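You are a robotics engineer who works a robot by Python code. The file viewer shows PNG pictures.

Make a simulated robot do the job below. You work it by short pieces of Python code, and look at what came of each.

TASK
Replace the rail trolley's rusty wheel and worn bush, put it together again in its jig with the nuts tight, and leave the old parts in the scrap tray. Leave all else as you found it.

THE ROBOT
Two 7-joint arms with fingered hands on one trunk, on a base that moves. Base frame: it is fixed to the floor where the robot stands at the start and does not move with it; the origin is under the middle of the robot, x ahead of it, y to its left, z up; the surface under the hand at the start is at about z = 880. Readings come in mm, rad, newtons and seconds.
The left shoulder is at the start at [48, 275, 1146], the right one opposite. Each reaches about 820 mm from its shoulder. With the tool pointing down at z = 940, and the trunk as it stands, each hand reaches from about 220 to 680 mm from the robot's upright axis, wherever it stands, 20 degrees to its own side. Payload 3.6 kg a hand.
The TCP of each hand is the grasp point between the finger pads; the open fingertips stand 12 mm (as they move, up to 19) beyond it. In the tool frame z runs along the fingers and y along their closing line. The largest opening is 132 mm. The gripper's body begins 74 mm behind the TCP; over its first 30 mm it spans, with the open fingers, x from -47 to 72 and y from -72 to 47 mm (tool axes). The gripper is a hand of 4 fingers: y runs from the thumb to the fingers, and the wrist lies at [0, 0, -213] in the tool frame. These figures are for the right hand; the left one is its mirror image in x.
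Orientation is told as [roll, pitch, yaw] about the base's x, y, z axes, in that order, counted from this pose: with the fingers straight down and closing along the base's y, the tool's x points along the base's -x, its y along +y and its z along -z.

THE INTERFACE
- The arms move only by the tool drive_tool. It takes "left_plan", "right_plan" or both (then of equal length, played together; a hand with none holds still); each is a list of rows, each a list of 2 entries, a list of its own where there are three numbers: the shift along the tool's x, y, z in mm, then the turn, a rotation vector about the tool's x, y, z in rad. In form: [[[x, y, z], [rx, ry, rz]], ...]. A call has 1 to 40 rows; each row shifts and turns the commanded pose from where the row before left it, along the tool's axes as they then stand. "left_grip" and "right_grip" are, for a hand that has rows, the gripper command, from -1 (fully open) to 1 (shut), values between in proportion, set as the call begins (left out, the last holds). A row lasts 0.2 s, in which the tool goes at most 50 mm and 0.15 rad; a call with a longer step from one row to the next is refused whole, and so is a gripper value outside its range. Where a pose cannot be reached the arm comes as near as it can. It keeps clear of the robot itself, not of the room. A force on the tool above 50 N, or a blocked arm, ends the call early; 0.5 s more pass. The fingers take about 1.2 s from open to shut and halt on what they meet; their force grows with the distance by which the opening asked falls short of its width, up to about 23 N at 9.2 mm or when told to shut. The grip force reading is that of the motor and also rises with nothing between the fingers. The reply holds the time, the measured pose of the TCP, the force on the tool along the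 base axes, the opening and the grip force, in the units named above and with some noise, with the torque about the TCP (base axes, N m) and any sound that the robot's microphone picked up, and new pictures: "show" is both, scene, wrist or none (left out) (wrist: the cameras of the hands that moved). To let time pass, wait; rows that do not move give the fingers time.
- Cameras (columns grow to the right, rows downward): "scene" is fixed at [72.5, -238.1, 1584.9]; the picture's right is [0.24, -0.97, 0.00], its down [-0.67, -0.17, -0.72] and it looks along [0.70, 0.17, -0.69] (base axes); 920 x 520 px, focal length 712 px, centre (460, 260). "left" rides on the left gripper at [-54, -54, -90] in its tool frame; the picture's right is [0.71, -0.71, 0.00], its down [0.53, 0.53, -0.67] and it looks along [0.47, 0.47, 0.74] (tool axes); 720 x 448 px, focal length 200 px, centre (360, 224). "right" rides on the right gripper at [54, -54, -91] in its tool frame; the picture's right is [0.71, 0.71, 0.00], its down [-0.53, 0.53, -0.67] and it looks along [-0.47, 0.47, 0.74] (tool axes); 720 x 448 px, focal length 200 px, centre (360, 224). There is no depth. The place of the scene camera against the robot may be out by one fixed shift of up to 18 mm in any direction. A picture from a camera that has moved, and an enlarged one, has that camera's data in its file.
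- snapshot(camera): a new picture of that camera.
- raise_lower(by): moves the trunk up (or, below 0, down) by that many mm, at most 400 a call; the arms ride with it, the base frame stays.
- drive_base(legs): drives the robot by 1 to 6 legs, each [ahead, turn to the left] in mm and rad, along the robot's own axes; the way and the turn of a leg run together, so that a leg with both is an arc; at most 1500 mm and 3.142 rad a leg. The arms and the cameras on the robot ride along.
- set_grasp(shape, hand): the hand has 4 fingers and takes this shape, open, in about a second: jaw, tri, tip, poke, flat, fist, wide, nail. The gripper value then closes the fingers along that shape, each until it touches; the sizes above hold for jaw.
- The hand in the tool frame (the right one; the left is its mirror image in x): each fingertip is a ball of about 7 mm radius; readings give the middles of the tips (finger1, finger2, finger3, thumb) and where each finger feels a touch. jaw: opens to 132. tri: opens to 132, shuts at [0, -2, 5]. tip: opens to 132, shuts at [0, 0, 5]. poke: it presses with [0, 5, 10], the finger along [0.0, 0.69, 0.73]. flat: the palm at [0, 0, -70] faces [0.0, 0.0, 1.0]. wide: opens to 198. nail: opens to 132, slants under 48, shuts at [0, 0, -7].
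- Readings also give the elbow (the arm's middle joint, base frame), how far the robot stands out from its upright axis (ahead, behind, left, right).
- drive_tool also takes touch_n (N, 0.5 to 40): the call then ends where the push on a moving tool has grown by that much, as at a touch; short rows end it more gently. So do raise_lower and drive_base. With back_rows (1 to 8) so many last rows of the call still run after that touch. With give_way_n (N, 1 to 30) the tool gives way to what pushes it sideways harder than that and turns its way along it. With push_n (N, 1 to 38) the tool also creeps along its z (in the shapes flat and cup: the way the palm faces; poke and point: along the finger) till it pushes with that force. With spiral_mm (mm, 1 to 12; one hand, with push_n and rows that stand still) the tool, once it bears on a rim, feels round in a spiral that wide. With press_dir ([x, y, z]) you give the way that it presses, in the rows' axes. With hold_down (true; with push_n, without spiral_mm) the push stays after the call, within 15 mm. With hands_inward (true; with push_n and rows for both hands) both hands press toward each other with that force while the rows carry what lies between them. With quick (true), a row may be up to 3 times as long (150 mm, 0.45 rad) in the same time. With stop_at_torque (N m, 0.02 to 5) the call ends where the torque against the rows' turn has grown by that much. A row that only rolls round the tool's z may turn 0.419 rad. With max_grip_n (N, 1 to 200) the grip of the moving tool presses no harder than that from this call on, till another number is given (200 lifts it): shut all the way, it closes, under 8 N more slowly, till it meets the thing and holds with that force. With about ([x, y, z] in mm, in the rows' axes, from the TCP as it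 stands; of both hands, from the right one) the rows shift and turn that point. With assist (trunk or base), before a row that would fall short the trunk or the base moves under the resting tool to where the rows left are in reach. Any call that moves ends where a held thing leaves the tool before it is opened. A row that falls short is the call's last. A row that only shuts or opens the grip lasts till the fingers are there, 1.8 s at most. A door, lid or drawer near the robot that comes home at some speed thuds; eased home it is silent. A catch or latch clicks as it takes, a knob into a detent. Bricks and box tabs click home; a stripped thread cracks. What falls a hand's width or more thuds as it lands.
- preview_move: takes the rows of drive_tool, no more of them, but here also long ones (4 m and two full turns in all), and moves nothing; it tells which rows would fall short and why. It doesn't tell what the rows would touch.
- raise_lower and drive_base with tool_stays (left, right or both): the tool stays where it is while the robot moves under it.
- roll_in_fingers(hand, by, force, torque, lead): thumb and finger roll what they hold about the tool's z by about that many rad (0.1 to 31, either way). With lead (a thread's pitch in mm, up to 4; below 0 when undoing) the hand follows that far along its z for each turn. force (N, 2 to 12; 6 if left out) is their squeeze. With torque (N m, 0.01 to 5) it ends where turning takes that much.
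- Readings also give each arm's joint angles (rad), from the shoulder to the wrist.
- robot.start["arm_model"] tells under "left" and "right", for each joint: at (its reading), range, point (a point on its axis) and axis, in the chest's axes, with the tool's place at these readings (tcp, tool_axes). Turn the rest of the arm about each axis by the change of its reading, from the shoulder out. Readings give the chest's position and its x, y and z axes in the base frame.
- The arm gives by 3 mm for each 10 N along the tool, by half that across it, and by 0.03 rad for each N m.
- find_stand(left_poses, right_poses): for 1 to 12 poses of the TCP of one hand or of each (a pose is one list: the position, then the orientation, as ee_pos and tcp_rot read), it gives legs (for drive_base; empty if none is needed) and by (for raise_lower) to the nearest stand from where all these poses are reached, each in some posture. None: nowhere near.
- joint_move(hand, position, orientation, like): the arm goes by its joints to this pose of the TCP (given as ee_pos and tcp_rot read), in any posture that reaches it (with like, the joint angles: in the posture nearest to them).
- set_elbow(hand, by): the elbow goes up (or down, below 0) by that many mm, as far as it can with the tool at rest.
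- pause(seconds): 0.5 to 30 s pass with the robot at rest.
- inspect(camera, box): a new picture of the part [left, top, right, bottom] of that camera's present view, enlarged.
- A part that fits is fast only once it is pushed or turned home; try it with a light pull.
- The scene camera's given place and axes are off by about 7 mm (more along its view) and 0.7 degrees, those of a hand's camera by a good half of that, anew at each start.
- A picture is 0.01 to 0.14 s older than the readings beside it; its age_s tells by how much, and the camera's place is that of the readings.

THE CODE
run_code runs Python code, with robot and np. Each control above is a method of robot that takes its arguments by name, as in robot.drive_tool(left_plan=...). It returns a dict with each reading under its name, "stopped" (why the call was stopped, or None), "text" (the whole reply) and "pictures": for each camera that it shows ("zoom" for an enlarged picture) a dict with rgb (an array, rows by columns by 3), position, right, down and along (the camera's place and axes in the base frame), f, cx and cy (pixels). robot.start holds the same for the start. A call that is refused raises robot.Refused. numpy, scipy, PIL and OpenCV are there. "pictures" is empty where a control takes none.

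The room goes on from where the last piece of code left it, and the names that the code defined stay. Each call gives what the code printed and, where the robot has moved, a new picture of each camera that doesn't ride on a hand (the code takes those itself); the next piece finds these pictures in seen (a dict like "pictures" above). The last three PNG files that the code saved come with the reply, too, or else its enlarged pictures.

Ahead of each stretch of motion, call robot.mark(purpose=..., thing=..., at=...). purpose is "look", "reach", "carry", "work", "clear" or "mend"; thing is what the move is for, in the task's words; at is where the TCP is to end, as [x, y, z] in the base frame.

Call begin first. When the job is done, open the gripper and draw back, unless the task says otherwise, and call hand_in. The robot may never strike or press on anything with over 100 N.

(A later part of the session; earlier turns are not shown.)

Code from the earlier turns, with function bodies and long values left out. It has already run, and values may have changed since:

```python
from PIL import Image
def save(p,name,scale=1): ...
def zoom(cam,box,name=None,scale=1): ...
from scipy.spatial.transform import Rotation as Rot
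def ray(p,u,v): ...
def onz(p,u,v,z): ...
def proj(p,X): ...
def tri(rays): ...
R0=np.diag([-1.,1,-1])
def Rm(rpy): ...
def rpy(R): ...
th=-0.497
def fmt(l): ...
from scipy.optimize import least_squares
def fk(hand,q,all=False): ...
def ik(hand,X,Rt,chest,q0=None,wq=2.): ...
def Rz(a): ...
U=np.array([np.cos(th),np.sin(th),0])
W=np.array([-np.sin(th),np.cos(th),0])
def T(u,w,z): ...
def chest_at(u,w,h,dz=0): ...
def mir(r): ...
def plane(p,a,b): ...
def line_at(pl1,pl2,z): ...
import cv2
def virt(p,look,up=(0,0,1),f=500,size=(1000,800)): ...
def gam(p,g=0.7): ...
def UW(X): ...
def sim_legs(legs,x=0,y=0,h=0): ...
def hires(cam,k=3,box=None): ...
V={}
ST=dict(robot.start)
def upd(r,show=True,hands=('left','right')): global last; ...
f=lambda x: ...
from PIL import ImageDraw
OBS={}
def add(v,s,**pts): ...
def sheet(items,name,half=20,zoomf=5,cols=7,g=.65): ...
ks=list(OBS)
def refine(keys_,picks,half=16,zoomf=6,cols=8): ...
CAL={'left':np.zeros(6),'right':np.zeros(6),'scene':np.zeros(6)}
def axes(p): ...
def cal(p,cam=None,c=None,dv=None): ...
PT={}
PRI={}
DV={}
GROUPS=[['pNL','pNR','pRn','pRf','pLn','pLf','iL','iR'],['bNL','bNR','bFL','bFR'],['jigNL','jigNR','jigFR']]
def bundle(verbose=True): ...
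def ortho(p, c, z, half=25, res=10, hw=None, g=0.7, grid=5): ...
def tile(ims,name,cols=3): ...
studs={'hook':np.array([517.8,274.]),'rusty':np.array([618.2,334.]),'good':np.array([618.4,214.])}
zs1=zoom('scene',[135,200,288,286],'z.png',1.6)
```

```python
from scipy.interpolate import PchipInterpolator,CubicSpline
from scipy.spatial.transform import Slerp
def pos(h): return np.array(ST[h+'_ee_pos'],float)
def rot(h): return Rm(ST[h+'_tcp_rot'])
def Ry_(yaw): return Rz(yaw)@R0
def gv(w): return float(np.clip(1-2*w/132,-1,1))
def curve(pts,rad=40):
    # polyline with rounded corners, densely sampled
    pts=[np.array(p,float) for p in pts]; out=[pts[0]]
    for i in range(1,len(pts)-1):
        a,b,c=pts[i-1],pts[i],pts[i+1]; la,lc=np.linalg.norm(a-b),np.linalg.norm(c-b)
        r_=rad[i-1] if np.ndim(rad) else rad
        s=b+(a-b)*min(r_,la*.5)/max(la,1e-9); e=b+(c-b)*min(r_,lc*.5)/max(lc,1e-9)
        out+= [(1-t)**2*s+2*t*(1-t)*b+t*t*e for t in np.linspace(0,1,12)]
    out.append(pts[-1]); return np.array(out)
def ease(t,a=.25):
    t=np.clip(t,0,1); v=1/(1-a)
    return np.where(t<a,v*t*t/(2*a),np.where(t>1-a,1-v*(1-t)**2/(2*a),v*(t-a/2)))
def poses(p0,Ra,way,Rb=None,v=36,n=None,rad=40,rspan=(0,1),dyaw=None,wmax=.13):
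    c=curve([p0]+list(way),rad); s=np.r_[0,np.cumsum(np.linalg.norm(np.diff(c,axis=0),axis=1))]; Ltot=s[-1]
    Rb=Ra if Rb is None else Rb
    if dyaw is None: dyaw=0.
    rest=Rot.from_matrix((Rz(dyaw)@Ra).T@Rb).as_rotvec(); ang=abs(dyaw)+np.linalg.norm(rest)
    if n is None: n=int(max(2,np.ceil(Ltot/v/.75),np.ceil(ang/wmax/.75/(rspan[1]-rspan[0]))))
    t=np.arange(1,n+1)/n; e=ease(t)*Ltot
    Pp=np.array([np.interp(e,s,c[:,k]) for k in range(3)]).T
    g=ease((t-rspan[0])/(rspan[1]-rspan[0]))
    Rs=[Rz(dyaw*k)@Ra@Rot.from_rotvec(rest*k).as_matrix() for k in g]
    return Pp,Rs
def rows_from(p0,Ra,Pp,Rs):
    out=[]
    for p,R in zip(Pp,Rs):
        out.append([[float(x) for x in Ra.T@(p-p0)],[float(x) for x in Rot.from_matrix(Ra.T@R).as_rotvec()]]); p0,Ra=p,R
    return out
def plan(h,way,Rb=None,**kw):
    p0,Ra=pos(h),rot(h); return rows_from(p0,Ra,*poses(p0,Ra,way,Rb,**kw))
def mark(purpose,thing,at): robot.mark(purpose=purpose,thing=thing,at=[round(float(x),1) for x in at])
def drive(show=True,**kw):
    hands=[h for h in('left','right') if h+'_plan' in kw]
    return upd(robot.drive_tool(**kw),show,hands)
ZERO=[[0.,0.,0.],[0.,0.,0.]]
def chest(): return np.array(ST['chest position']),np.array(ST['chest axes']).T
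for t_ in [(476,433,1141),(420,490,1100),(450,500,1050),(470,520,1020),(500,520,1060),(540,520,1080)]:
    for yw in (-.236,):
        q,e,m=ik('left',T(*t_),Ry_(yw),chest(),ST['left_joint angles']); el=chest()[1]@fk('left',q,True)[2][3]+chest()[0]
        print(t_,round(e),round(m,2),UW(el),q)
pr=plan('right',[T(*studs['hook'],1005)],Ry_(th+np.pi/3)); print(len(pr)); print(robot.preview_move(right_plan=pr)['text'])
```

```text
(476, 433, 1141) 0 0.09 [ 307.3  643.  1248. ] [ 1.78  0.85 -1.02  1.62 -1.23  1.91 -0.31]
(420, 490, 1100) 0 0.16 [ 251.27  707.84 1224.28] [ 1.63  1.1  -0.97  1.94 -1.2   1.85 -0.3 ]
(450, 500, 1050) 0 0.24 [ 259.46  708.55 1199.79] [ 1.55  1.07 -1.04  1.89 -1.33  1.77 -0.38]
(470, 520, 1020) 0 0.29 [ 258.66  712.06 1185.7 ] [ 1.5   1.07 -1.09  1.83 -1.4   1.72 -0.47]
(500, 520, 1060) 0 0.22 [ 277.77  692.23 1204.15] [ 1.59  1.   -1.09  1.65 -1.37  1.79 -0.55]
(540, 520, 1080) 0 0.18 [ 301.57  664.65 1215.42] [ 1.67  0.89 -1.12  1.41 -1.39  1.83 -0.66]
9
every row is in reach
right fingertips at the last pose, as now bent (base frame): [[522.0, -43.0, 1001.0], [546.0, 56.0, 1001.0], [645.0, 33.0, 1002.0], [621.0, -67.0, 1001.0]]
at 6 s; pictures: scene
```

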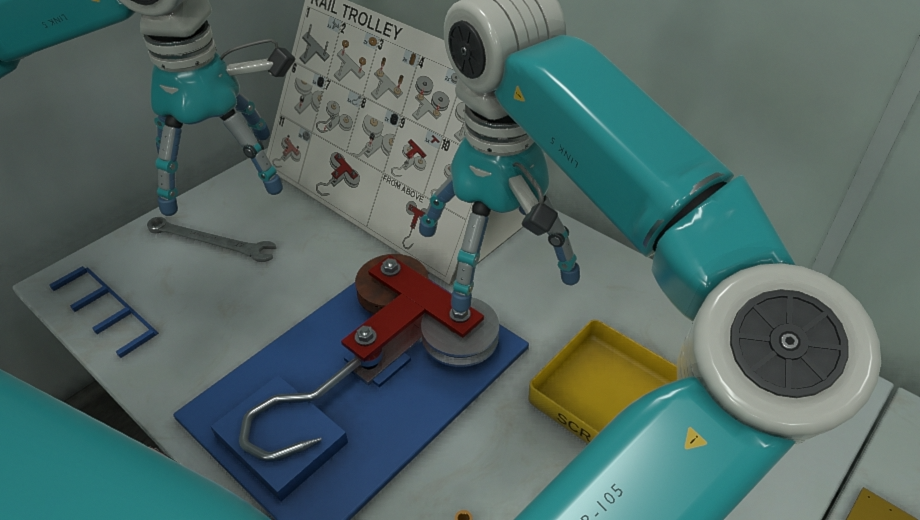

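```python
tgt=T(*studs['hook'],1000)
mark('reach','hook nut',T(*studs['hook'],950))
upd(robot.set_grasp(shape='nail',hand='right'),True,('right',))
n=20
pr=plan('right',[T(545,200,1090),tgt],Ry_(th+np.pi/3),n=n,rad=60)
pl=plan('left',[T(555,505,1075)],Ry_(th+3*np.pi/4),n=n)
print(max(np.linalg.norm(r[1]) for r in pl)); print(robot.preview_move(left_plan=pl,right_plan=pr)['text'])
r=drive(left_plan=pl,right_plan=pr,right_grip=gv(32))
print(UW(np.array(ST['left_elbow'])),UW(pos('right')))
V['R2']=hires('right',3);V['L2']=hires('left',3)
save(V['R2'],'r.png',0.7);save(V['L2'],'l.png',0.7)
```

```text
right_ee_pos: [569.1, -161.9, 1134.8]
right_tcp_rot: [0.0, 0.006, -0.236]
right_force: [-0.5, -0.8, -0.6]
right_moment: [0.03, 0.02, 0.01]
right_grip_width: 132.1
right_finger_force: 0.0
right_shape: nail
right_fingertips: [[94.5, 0.1, -6.6], [0.3, 72.3, 4.5], [-93.6, 0.3, -7.5], [0.6, -72.4, 5.0]]
right_joint angles: [1.843, 0.958, -1.173, 1.602, -1.183, 1.833, 2.686]
right_elbow: [369.9, -356.8, 1264.9]
0.13967992944408322
every row is in reach
left fingertips at the last pose, as now bent (base frame): [[704.0, 251.0, 1073.0], [655.0, 160.0, 1073.0], [746.0, 111.0, 1074.0], [795.0, 202.0, 1074.0]]
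right fingertips at the last pose, as now bent (base frame): [[504.0, -54.0, 1009.0], [546.0, 57.0, 997.0], [664.0, 44.0, 1010.0], [622.0, -67.0, 998.0]]
left_ee_pos: [723.8, 181.5, 1077.7]
left_tcp_rot: [-0.003, 0.0, 1.855]
left_force: [-0.3, 0.0, 0.0]
left_moment: [0.01, -0.03, 0.02]
left_grip_width: 131.8
left_finger_force: 0.1
left_shape: jaw
left_fingertips: [[-73.3, -0.1, 5.3], [-0.2, 72.7, 5.1], [73.3, -0.5, 5.5], [0.0, -73.3, 4.4]]
left_joint angles: [1.915, 0.894, -1.532, 1.368, -1.157, 1.602, 1.368]
left_elbow: [564.6, 426.1, 1271.5]
right_ee_pos: [583.4, -4.0, 1003.3]
right_tcp_rot: [0.0, -0.002, 0.545]
right_force: [-0.5, 0.4, -0.3]
right_moment: [0.03, 0.01, 0.0]
right_grip_width: 31.3
right_finger_force: 0.1
right_shape: nail
right_fingertips: [[95.4, -0.1, -7.7], [0.2, 22.2, -7.9], [-95.6, 0.9, -8.3], [-0.8, -23.4, -7.1]]
right_joint angles: [1.792, 0.546, -1.346, 1.587, -1.332, 1.538, 2.194]
right_elbow: [443.5, -259.0, 1220.1]
left joints allow a turn about the tool's z of: [4.363, -1.745]
right joints allow a turn about the tool's z of: [0.873, -5.061]
[ 293.13  643.75 1271.5 ] [ 514.73  274.64 1003.3 ]
at 12 s; pictures: scene, r.png, l.png
```

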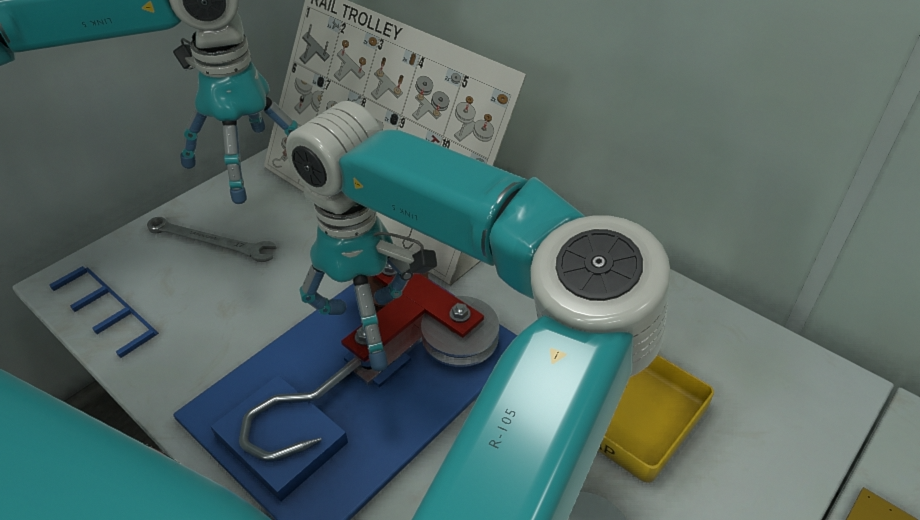

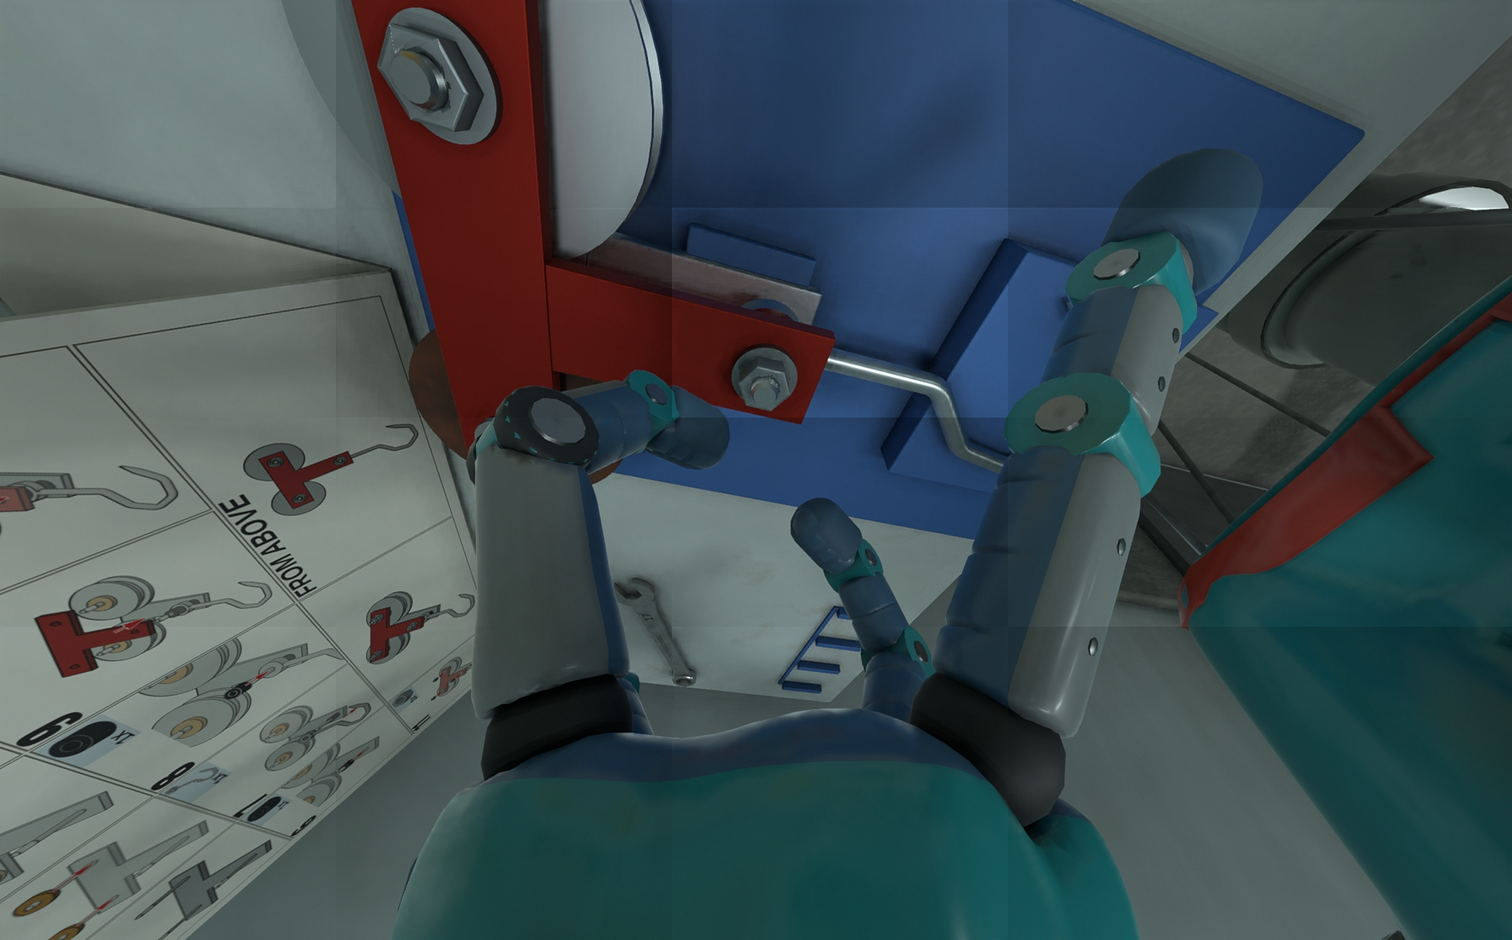

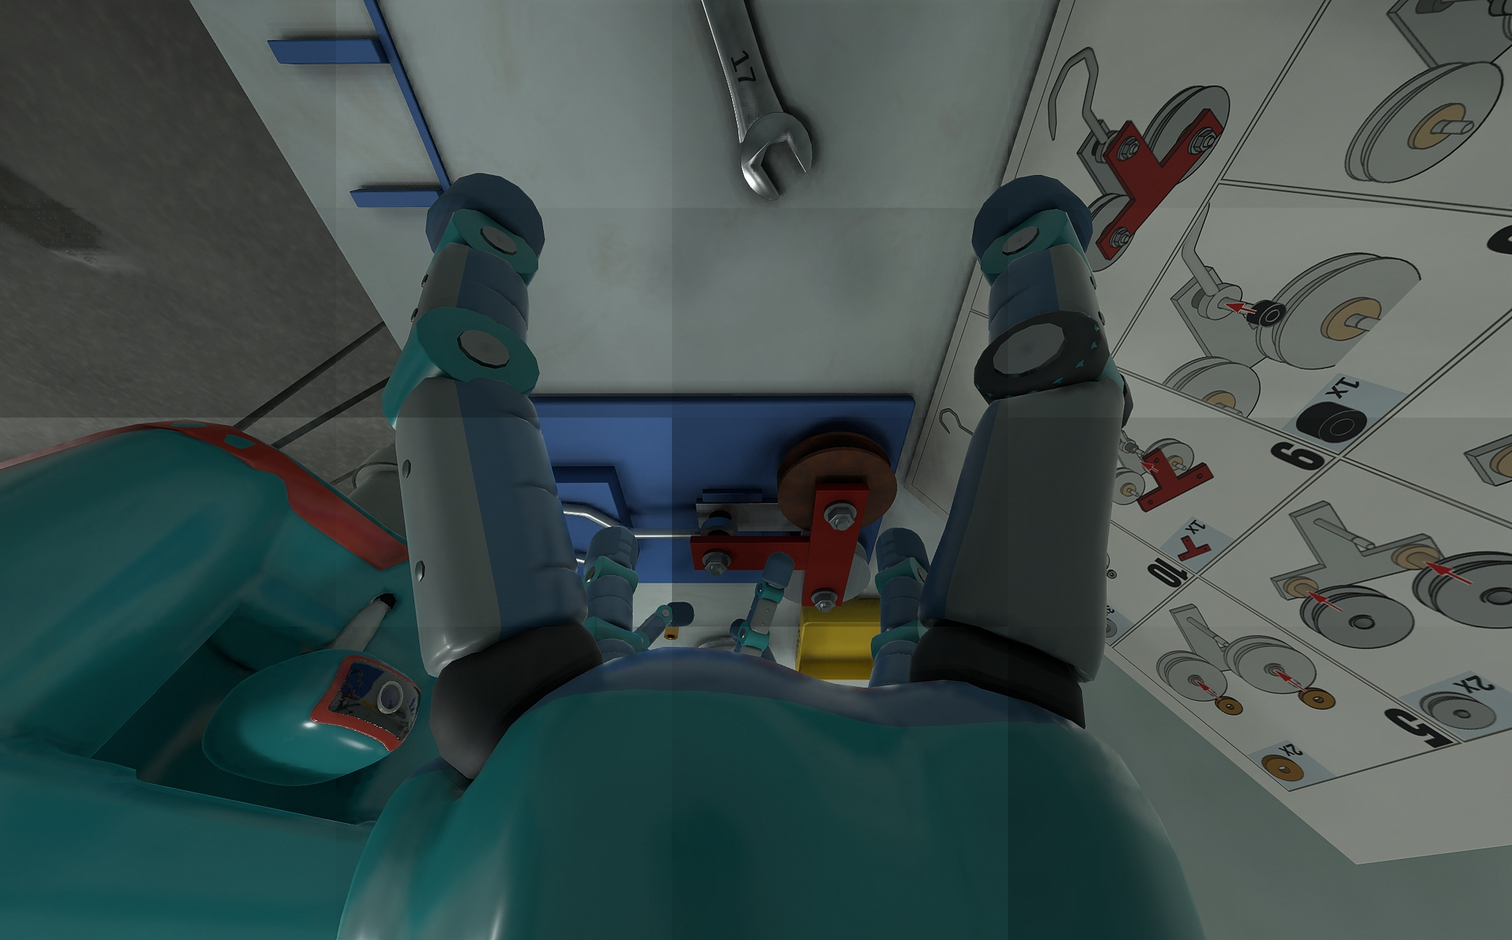

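```python
ks=[('R2',k) for k in ['pNL','pNR','iR','iL','bFR','bFL','jigNR']]+[('L2',k) for k in ['pNL','pNR','pLn','pLf','pRn','iL','iR','bFL','rackA']]
for v,k in ks: OBS[v,k]=proj(cal(V[v]),PT[k])
sheet([(f'{v} {k}',V[v],OBS[v,k]) for v,k in ks],'a.png',half=24,zoomf=4,cols=8)
```

```text
at 12 s; pictures: a.png
```

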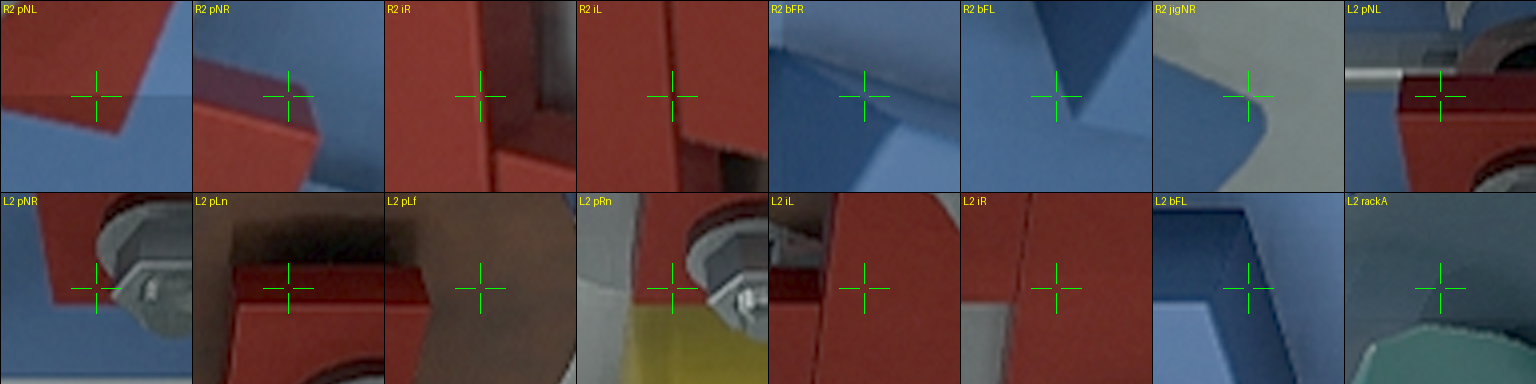

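```python
refine(ks,[(120,136),(321,138),(493,147),(677,137),(901,121),(1075,119),(1278,115),(1396,111),(53,303),(237,304),(432,305),(632,304),(821,304),(1012,303),(1207,303),None],half=24,zoomf=4)
bundle()
```

```text
rms 0.47965955717213243 worst [(('R1', 'iL'), array([-1.78,  0.8 ])), (('R1', 'iR'), array([0.08, 1.5 ])), (('R0', 'iL'), array([-0.97, -1.5 ])), (('R1', 'pNR'), array([1.42, 0.07]))]
left [0.63 2.88 2.16] [-0.05 -0.1  -0.24] sd [0.7  1.75 1.83] [0.14 0.12 0.11]
right [-3.23 -7.02 -4.06] [-0.31  0.16 -0.05] sd [0.74 1.81 1.84] [0.1  0.11 0.12]
scene [10.55 -6.88  0.33] [ 0.19 -0.    1.01] sd [2.18 2.9  2.11] [0.15 0.14 0.11]
bFL [531.48  89.27 912.1 ] [424.62 331.87 912.1 ] sd [0.46 0.48 2.48]
bFR [474.8  -16.26 912.06] [425.11 212.08 912.06] sd [0.55 0.59 2.48]
bNL [448.11 133.39 912.01] [330.3  330.91 912.01] sd [0.48 0.55 2.48]
bNR [391.8   28.36 912.07] [330.87 211.74 912.07] sd [0.52 0.66 2.48]
iL [662.51 -26.94 943.71] [595.2  292.2  943.71] sd [0.62 0.6  2.47]
iR [643.44 -62.16 943.69] [595.24 252.14 943.69] sd [0.63 0.62 2.47]
jigFR [ 662.01 -191.16  890.25] [673.06 147.61 890.25] sd [1.18 0.84 2.54]
jigNL [466.15 196.92 890.26] [315.87 395.35 890.26] sd [0.57 0.69 2.54]
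jigNR [349.1  -21.45 890.24] [317.09 147.59 890.24] sd [0.72 0.75 2.54]
pLf [727.23   8.79 943.67] [635.06 354.46 943.67] sd [0.68 0.63 2.47]
pLn [692.19  27.44 943.67] [595.36 354.15 943.67] sd [0.62 0.58 2.47]
pNL [573.   21.3 943.7] [493.52 291.92 943.7 ] sd [0.49 0.51 2.47]
pNR [554.3  -13.52 943.72] [493.69 252.4  943.72] sd [0.53 0.56 2.47]
pRf [ 648.93 -135.47  943.69] [635.01 190.32 943.69] sd [0.77 0.7  2.47]
pRn [ 614.58 -116.72  943.7 ] [595.88 190.43 943.7 ] sd [0.69 0.67 2.47]
rackA [580.13 284.91 883.05] [374.1  527.04 883.05] sd [0.91 1.16 2.85]
rackC [667.86 448.64 884.8 ] [373.16 712.79 884.8 ] sd [1.35 2.12 3.17]
tab [612.99 532.52 882.03] [284.93 760.36 882.03] sd [1.15 2.16 3.  ]
tip [457.85   4.83 917.67] [400.16 222.54 917.67] sd [0.59 0.65 2.52]
at 12 s; pictures: none, as the robot has not moved
```

```python
def tips(h): return [pos(h)+rot(h)@np.array(t) for t in ST[h+'_fingertips']]
def draw(p,box,zoomf,spheres=(),pts=(),lines=(),g=.7):
    q=cal(p); x0,y0,x1,y1=box
    A=np.array([[zoomf,0,-zoomf*x0+.5*zoomf-.5],[0,zoomf,-zoomf*y0+.5*zoomf-.5]])
    im=cv2.warpAffine(np.asarray(p['rgb']).astype(np.uint8),A,(int((x1-x0)*zoomf),int((y1-y0)*zoomf)),flags=cv2.INTER_CUBIC)
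    im=Image.fromarray((255*(im/255.)**g).astype(np.uint8)); dr=ImageDraw.Draw(im)
    to=lambda X:tuple((proj(q,X)-[x0,y0])*zoomf)
    for c,r_ in spheres:
        d=c-q['position'];d/=np.linalg.norm(d);a=np.cross(d,[0,0,1.]);a/=np.linalg.norm(a);b=np.cross(d,a)
        dr.line([to(c+r_*(a*np.cos(t)+b*np.sin(t))) for t in np.linspace(0,2*np.pi,40)],fill=(255,255,0))
    for X in pts:
        x,y=to(X);dr.line([x-5,y,x+5,y],fill=(0,255,0));dr.line([x,y-5,x,y+5],fill=(0,255,0))
    for l in lines: dr.line([to(X) for X in l],fill=(0,255,0))
    return im
def circ(c,r_,n=40,a0=0): return [np.array(c)+r_*(U*np.cos(t)+W*np.sin(t)) for t in a0+np.linspace(0,2*np.pi,n+1)]
a=draw(V['R2'],(850,480,1330,900),2,spheres=[(t,7) for t in tips('right')],pts=tips('right'))
b=draw(V['L2'],(880,760,1200,950),3,spheres=[(t,7) for t in tips('right')],pts=tips('right'))
a.save('a.png');b.save('b.png')
tile([ortho(V[v],s,955.5,half=20,res=9) for v in ('S1','R2','L2') for s in [(515.5,272),(615.3,332),(615.5,212)]],'c.png')
```

```text
at 12 s; pictures: a.png, b.png, c.png
```

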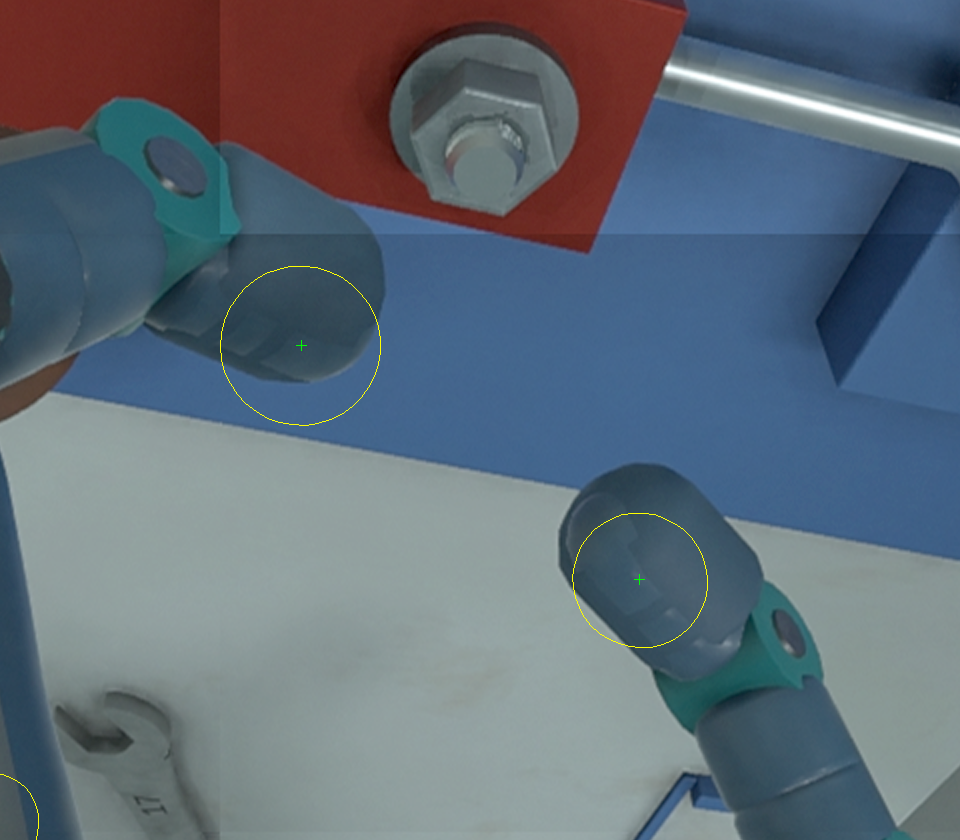

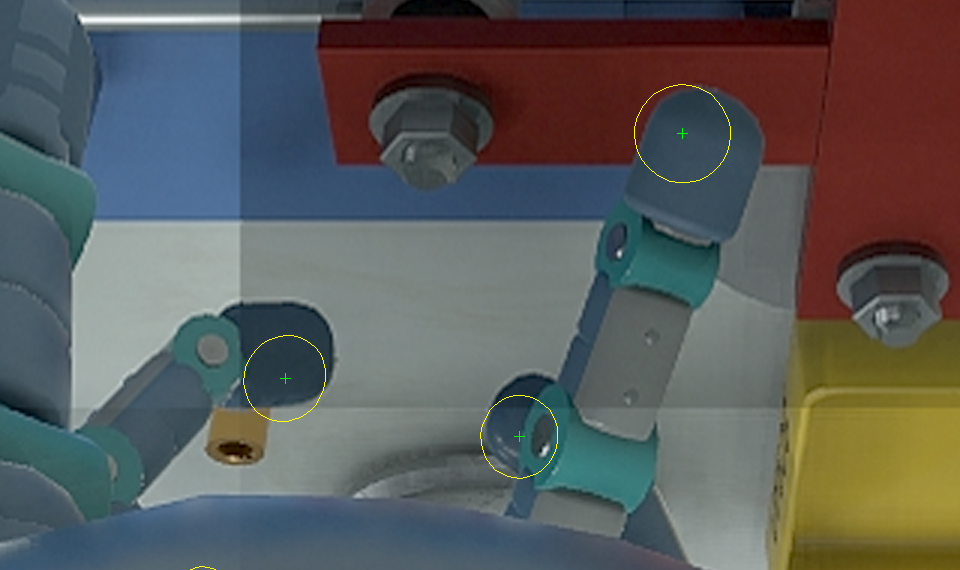

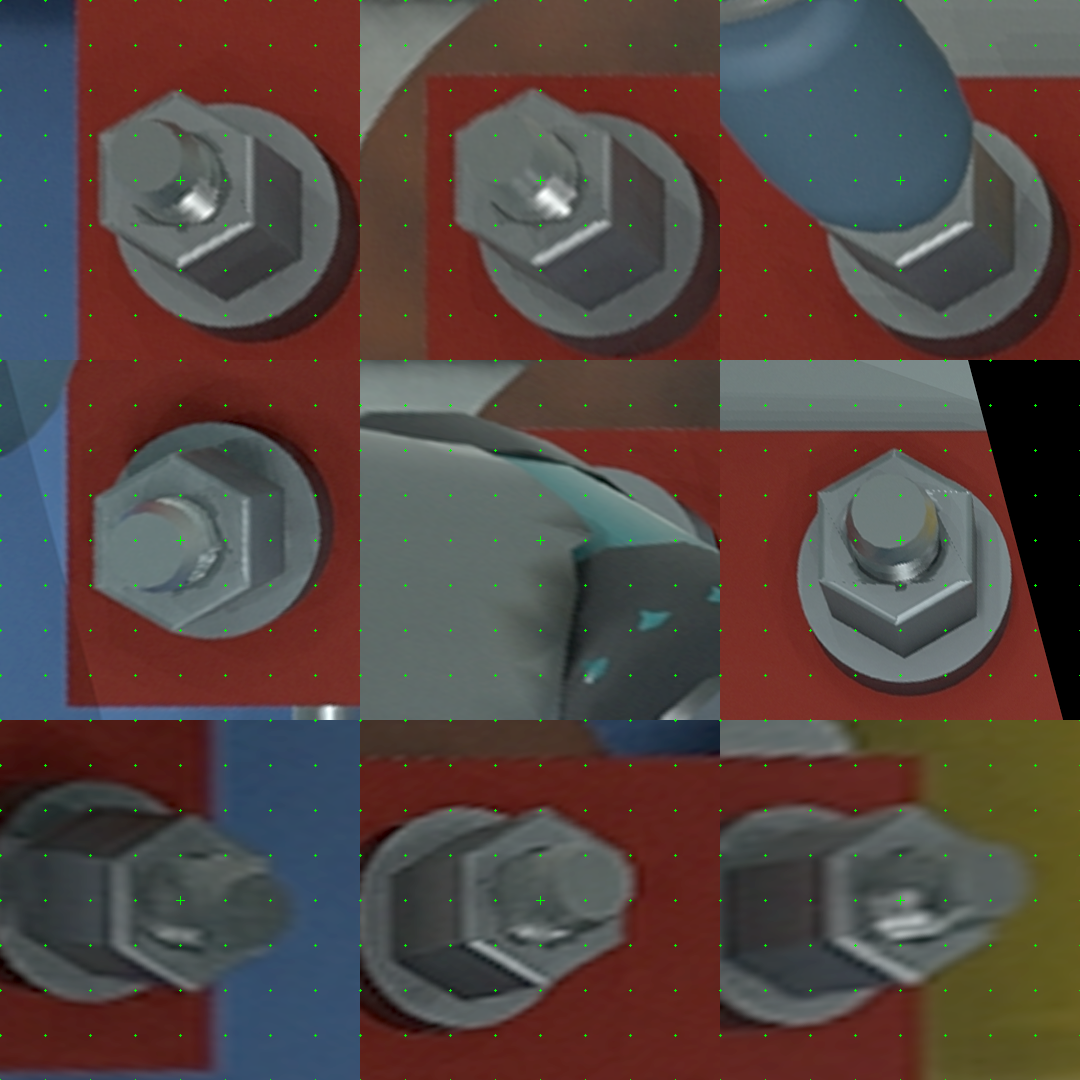

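```python
studs={'hook':np.array([515.4,272.2]),'rusty':np.array([615.5,332.1]),'good':np.array([615.8,212.3])}
YAW=th+np.pi/3
def line(h,d,step=2.,Rb=None):
    n=int(max(1,np.ceil(np.linalg.norm(d)/step))); p0,Ra=pos(h),rot(h)
    Rb=Ra if Rb is None else Rb; rv=Rot.from_matrix(Ra.T@Rb).as_rotvec()
    return rows_from(p0,Ra,[p0+np.array(d)*(i+1)/n for i in range(n)],[Ra@Rot.from_rotvec(rv*(i+1)/n).as_matrix() for i in range(n)])
def st(h):
    print(h,'uwz',UW(pos(h)),'rpy',np.round(np.array(ST[h+'_tcp_rot'])*1000)/1000*1e3,'F',UW(np.array(ST[h+'_force'])),'M',UW(np.array(ST[h+'_moment'])),'w',ST[h+'_grip_width'],'gf',ST[h+'_finger_force'],'t',ST['time_s'],'stop',last.get('stopped'))
def extra():
    for l in last['text'].split('\n'):
        if not l.startswith(('time_s','stands out','chest','trunk','robot x','left_ee','left_tcp','left_force','left_moment','left_grip','left_finger_','left_shape','left_joint','left_elbow','right_ee','right_tcp','right_force','right_moment','right_grip','right_finger_','right_shape','right_joint','right_elbow','left joints','right joints')): 
            if l.startswith(('left_fingertips','right_fingertips')): continue
            print('   ',l)
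drive(False,right_plan=plan('right',[T(*studs['hook'],962)],Ry_(YAW),v=14)); st('right')
d=T(*studs['hook'],940)-pos('right')
drive(False,right_plan=line('right',[d[0],d[1],-4],4,Ry_(YAW))+[[[0,0,2.],[0,0,0]]]*9,touch_n=3); st('right'); extra(); print(ST['right_fingertips'])
def look(cam,box,name=None,scale=1):
    p=zoom(cam,box,name,scale); p['cam']=cam; return p
V['R3']=look('right',[270,160,450,272],'r.png',1.6)
V['L3']=look('left',[280,230,400,305],'l.png',1.6)
```

```text
right uwz [515.97 272.36 960.2 ] rpy [  0.   0. 553.] F [-0.26 -0.37 -0.7 ] M [ 0.02  0.05 -0.03] w 31.3 gf 0.0 t 12.9 stop None
right uwz [515.16 271.12 944.7 ] rpy [  0.   0. 553.] F [-0.39 -0.33  1.6 ] M [ 0.    0.   -0.01] w 31.9 gf 0.0 t 15.7 stop stopped in row 11 (right hand): the force on the tool changed by as much as was asked; the commanded pose now lies on the row's line, as far along as the tool got
    right_touch: [-, [0.1, 18.6, 0.0], -, -]
    stopped in row 11 (right hand): the force on the tool changed by as much as was asked; the commanded pose now lies on the row's line, as far along as the tool got
[[95.4, -0.1, -7.7], [0.2, 22.2, -7.9], [-95.6, 0.9, -8.3], [-0.1, -21.7, -7.0]]
at 16 s; pictures: scene, r.png, l.png
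```

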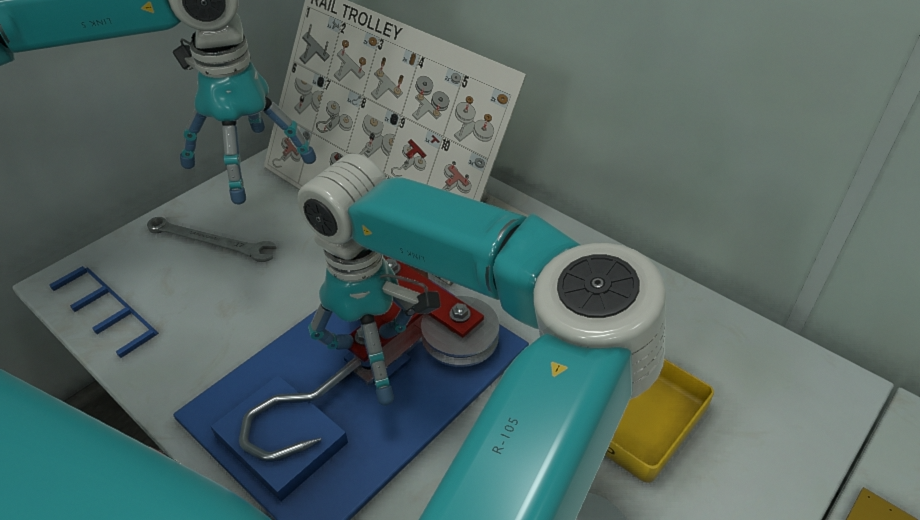

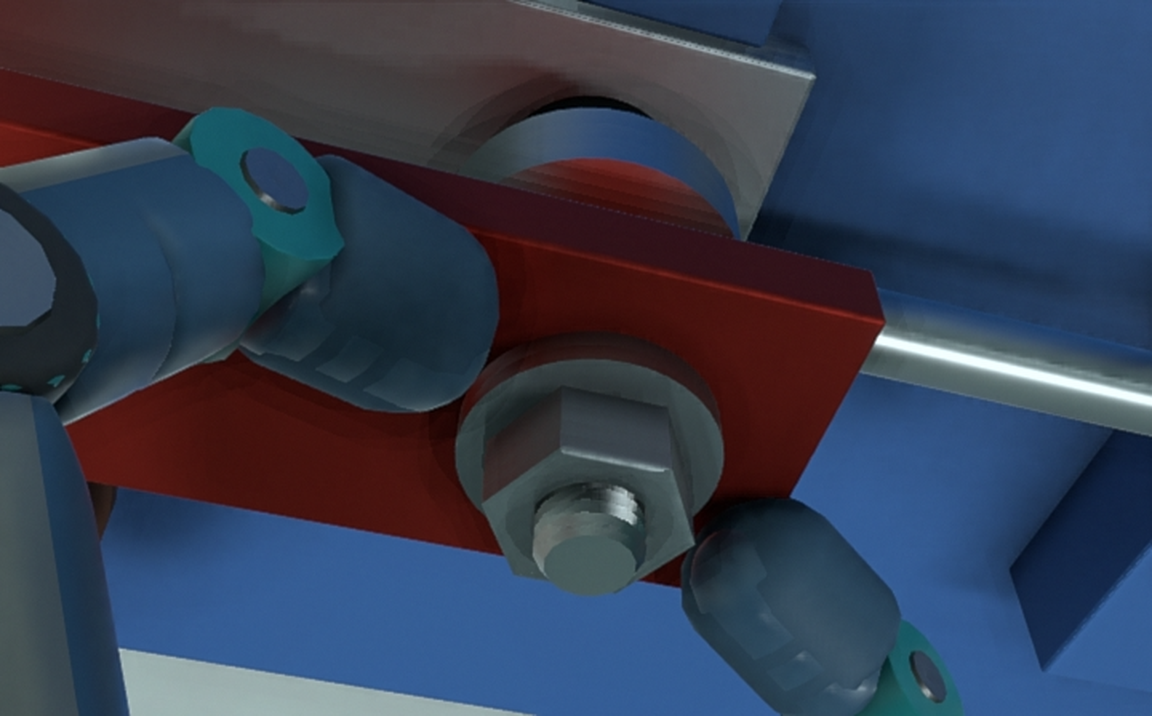

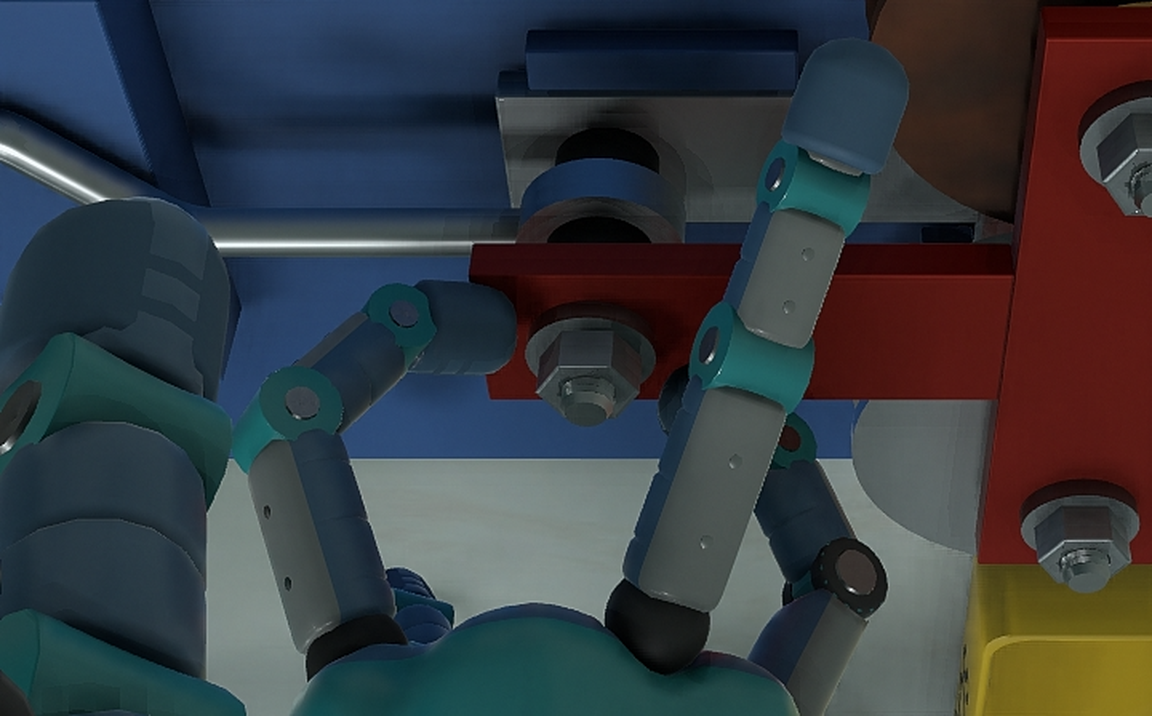

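```python
ZP=944.7
for k in GROUPS[0]: PRI[k]=(np.r_[PT[k][:2],ZP],np.array([50,50,.8]))
mark('work','hook nut',T(*studs['hook'],949.6))
drive(False,right_plan=line('right',T(*studs['hook'],949.8)-pos('right')+T(0,-.4,0),3)); st('right')
drive(False,right_plan=[ZERO]*3,right_grip=1.0); st('right'); extra(); print(ST['right_fingertips'])
V['R4']=look('right',[300,175,420,250],'r.png',1.6)
V['L4']=look('left',[280,230,400,305],'l.png',1.6)
```

```text
right uwz [516.06 272.18 949.2 ] rpy [  0.   0. 553.] F [ 0.45 -0.21  0.4 ] M [-0.03 -0.01  0.02] w 31.7 gf 0.0 t 16.5 stop None
right uwz [515.78 272.49 949.4 ] rpy [  0.   0. 555.] F [-0.6   0.47  0.5 ] M [ 0.   -0.02  0.07] w 15.6 gf 23.4 t 18.4 stop None
    left_mean force: [-0.16, -0.29, 0.2]
    right_mean force: [-0.37, 0.21, 0.18]
    right_touch: [-, [-4.5, 11.8, 0.3], -, [1.5, -12.0, -0.1]]
[[80.9, 0.1, 2.5], [-0.3, 15.8, -6.1], [-81.3, -0.3, 0.7], [-0.1, -16.0, -6.2]]
at 18 s; pictures: scene, r.png, l.png
```

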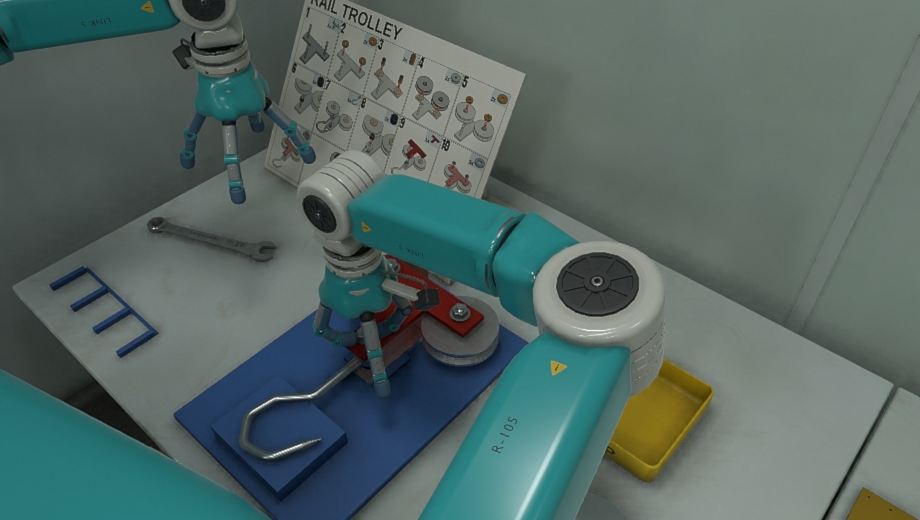

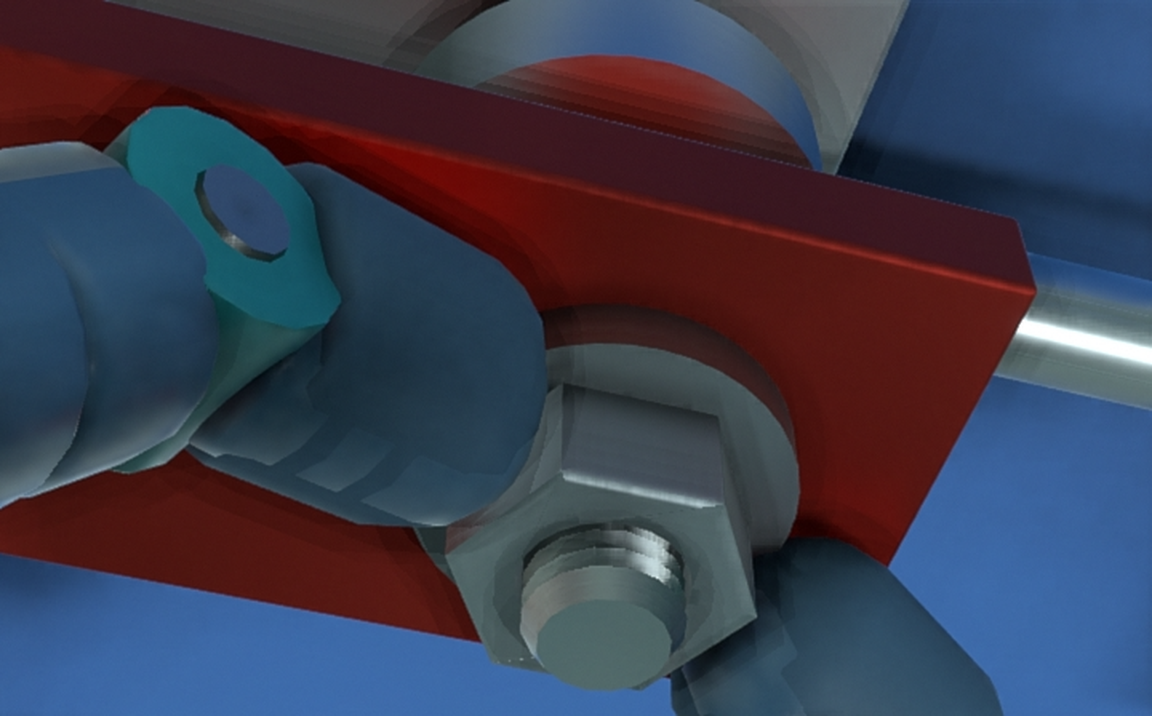

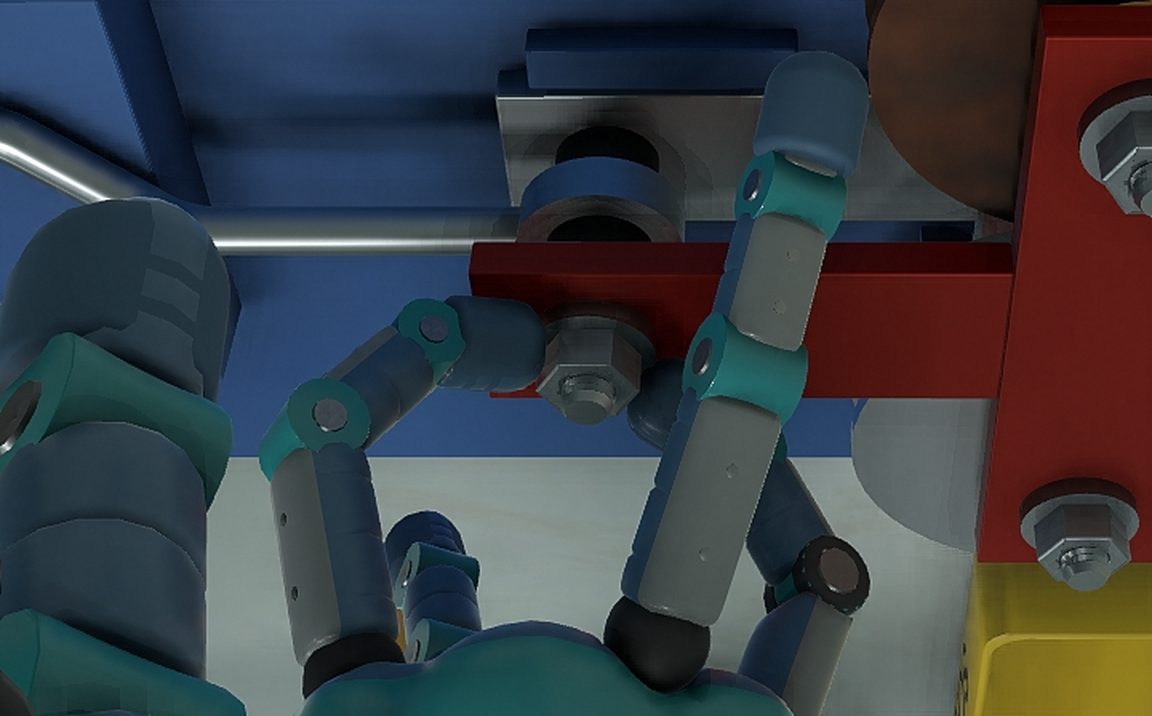

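```python
mark('mend','hook nut',T(*studs['hook'],952))
drive(False,right_plan=[ZERO,[[0,0,-1.2],[0,0,0]],[[0,0,-1.2],[0,0,0]]],right_grip=gv(24)); st('right')
mark('work','hook nut',T(*studs['hook'],952))
drive(False,right_plan=[ZERO]*2,right_grip=1.0); st('right'); extra(); print(ST['right_fingertips'])
V['R4']=look('right',[300,175,420,250],'r.png',1.6)
```

```text
right uwz [516.86 273.64 952.7 ] rpy [  0.  -1. 552.] F [ 0.22 -1.25 -0.4 ] M [-0.04 -0.02  0.03] w 24.8 gf 0.1 t 19.9 stop None
right uwz [516.73 273.46 952.8 ] rpy [  0.  -1. 552.] F [-0.66  1.01  0.  ] M [-0.04 -0.01  0.05] w 11.9 gf 23.1 t 21.2 stop None
    left_mean force: [0.01, 0.03, 0.0]
    right_mean force: [-0.13, 0.5, 0.58]
    right_touch: [-, [-0.2, 9.4, -1.9], -, [0.1, -8.3, -2.7]]
[[88.0, -0.1, -2.1], [0.2, 14.3, -7.5], [-91.4, 0.6, -4.8], [0.7, -11.8, -6.7]]
at 21 s; pictures: scene, r.png
```

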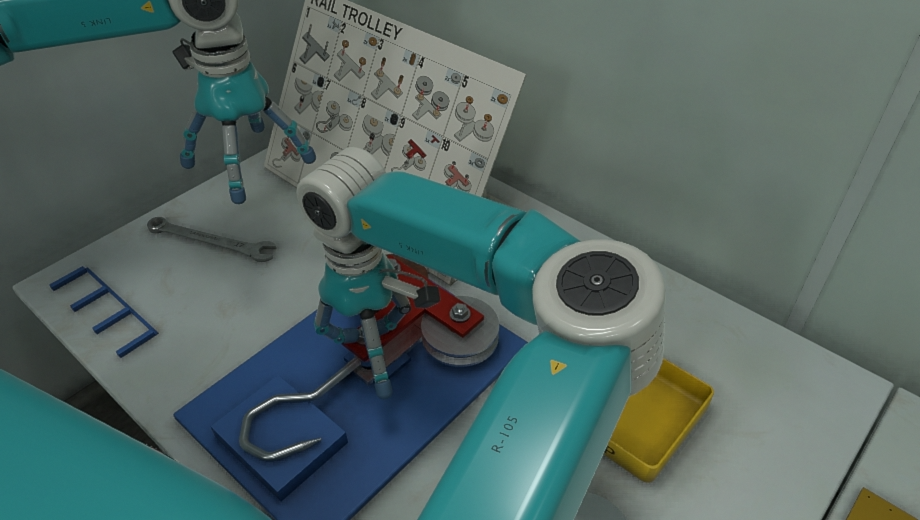

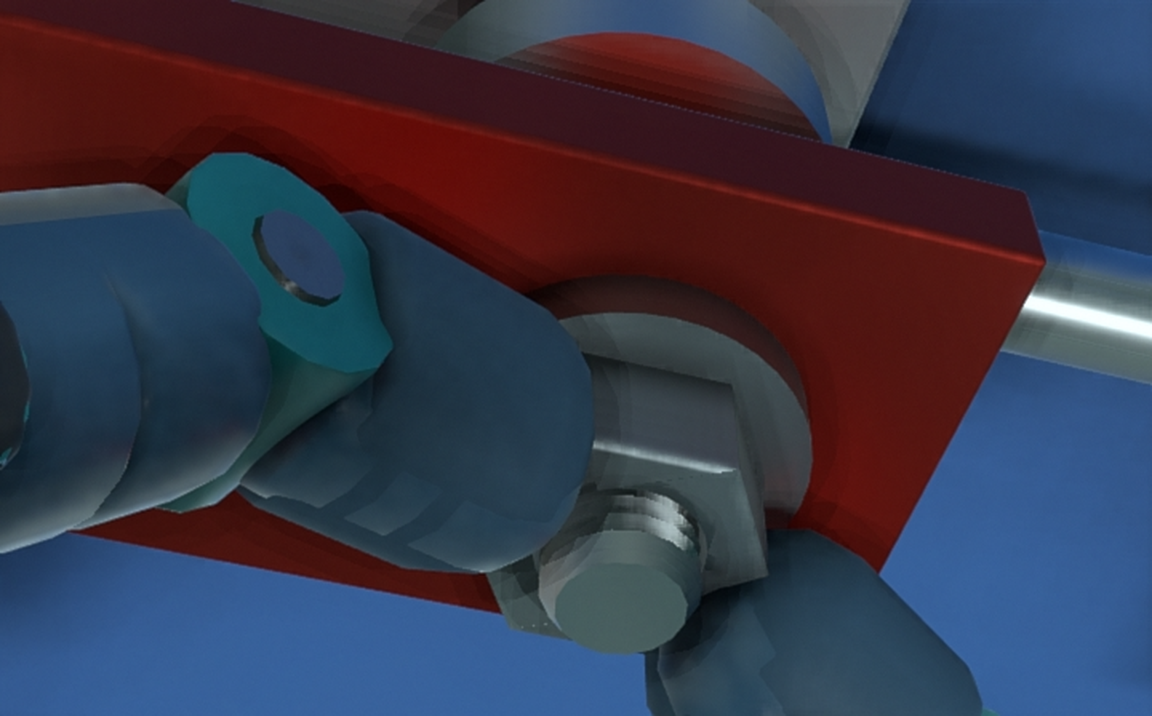

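```python
for i in range(6):
    drive(False,right_plan=[[[0,0,0],[0,0,-.025]]]*2,stop_at_torque=0.8); st('right'); print('   ',ST.get('right_touch'),ST['right_fingertips'][1],ST['right_fingertips'][3])
    if last['stopped']: break
V['R5']=look('right',[300,175,420,250],'r.png',1.6)
V['L5']=look('left',[280,230,400,305],'l.png',1.6)
```

```text
right uwz [516.77 273.59 952.8 ] rpy [  1.  -3. 603.] F [-1.26  1.7   1.2 ] M [-0.   -0.01 -0.04] w 11.7 gf 23.0 t 22.0 stop None
    [None, [-0.2, 9.3, -2.3], None, [-0.3, -7.6, -3.0]] [0.2, 14.3, -7.5] [0.7, -11.8, -6.7]
right uwz [516.77 273.59 952.9 ] rpy [ -3.   2. 653.] F [-0.8   1.27  1.5 ] M [ 0.01  0.02 -0.03] w 11.7 gf 23.2 t 22.7 stop None
    [None, [-0.1, 8.7, -1.5], None, [0.4, -8.4, -3.0]] [0.2, 14.3, -7.5] [0.7, -11.8, -6.7]
right uwz [516.77 273.59 952.9 ] rpy [ -2.   2. 697.] F [-0.26  2.36  1.2 ] M [ 0.01 -0.   -0.02] w 11.7 gf 23.2 t 23.4 stop None
    [None, [0.0, 8.3, -1.3], None, [0.2, -8.4, -2.8]] [0.2, 14.3, -7.5] [0.7, -11.8, -6.7]
right uwz [516.77 273.59 952.9 ] rpy [ -1.   1. 749.] F [1.01 3.17 1.1 ] M [ 0.01 -0.03 -0.05] w 11.7 gf 23.2 t 24.0 stop None
    [None, [-0.4, 9.3, -2.1], None, [0.2, -7.7, -3.0]] [0.2, 14.3, -7.5] [0.7, -11.8, -6.7]
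right uwz [516.73 273.68 952.9 ] rpy [  0.   0. 792.] F [0.97 3.03 0.2 ] M [ 0.05  0.01 -0.04] w 11.7 gf 23.0 t 24.6 stop None
    [None, [0.6, 8.6, -1.8], None, [-0.2, -6.9, -2.4]] [0.2, 14.3, -7.5] [0.7, -11.8, -6.7]
right uwz [516.73 273.68 952.9 ] rpy [ -1.  -1. 849.] F [2.05 2.93 0.3 ] M [-0.04 -0.02 -0.03] w 11.7 gf 22.8 t 25.3 stop None
    [None, [-0.8, 9.1, -2.1], None, [-0.8, -8.3, -3.6]] [0.2, 14.3, -7.5] [0.7, -11.8, -6.7]
at 25 s; pictures: scene, r.png, l.png
```

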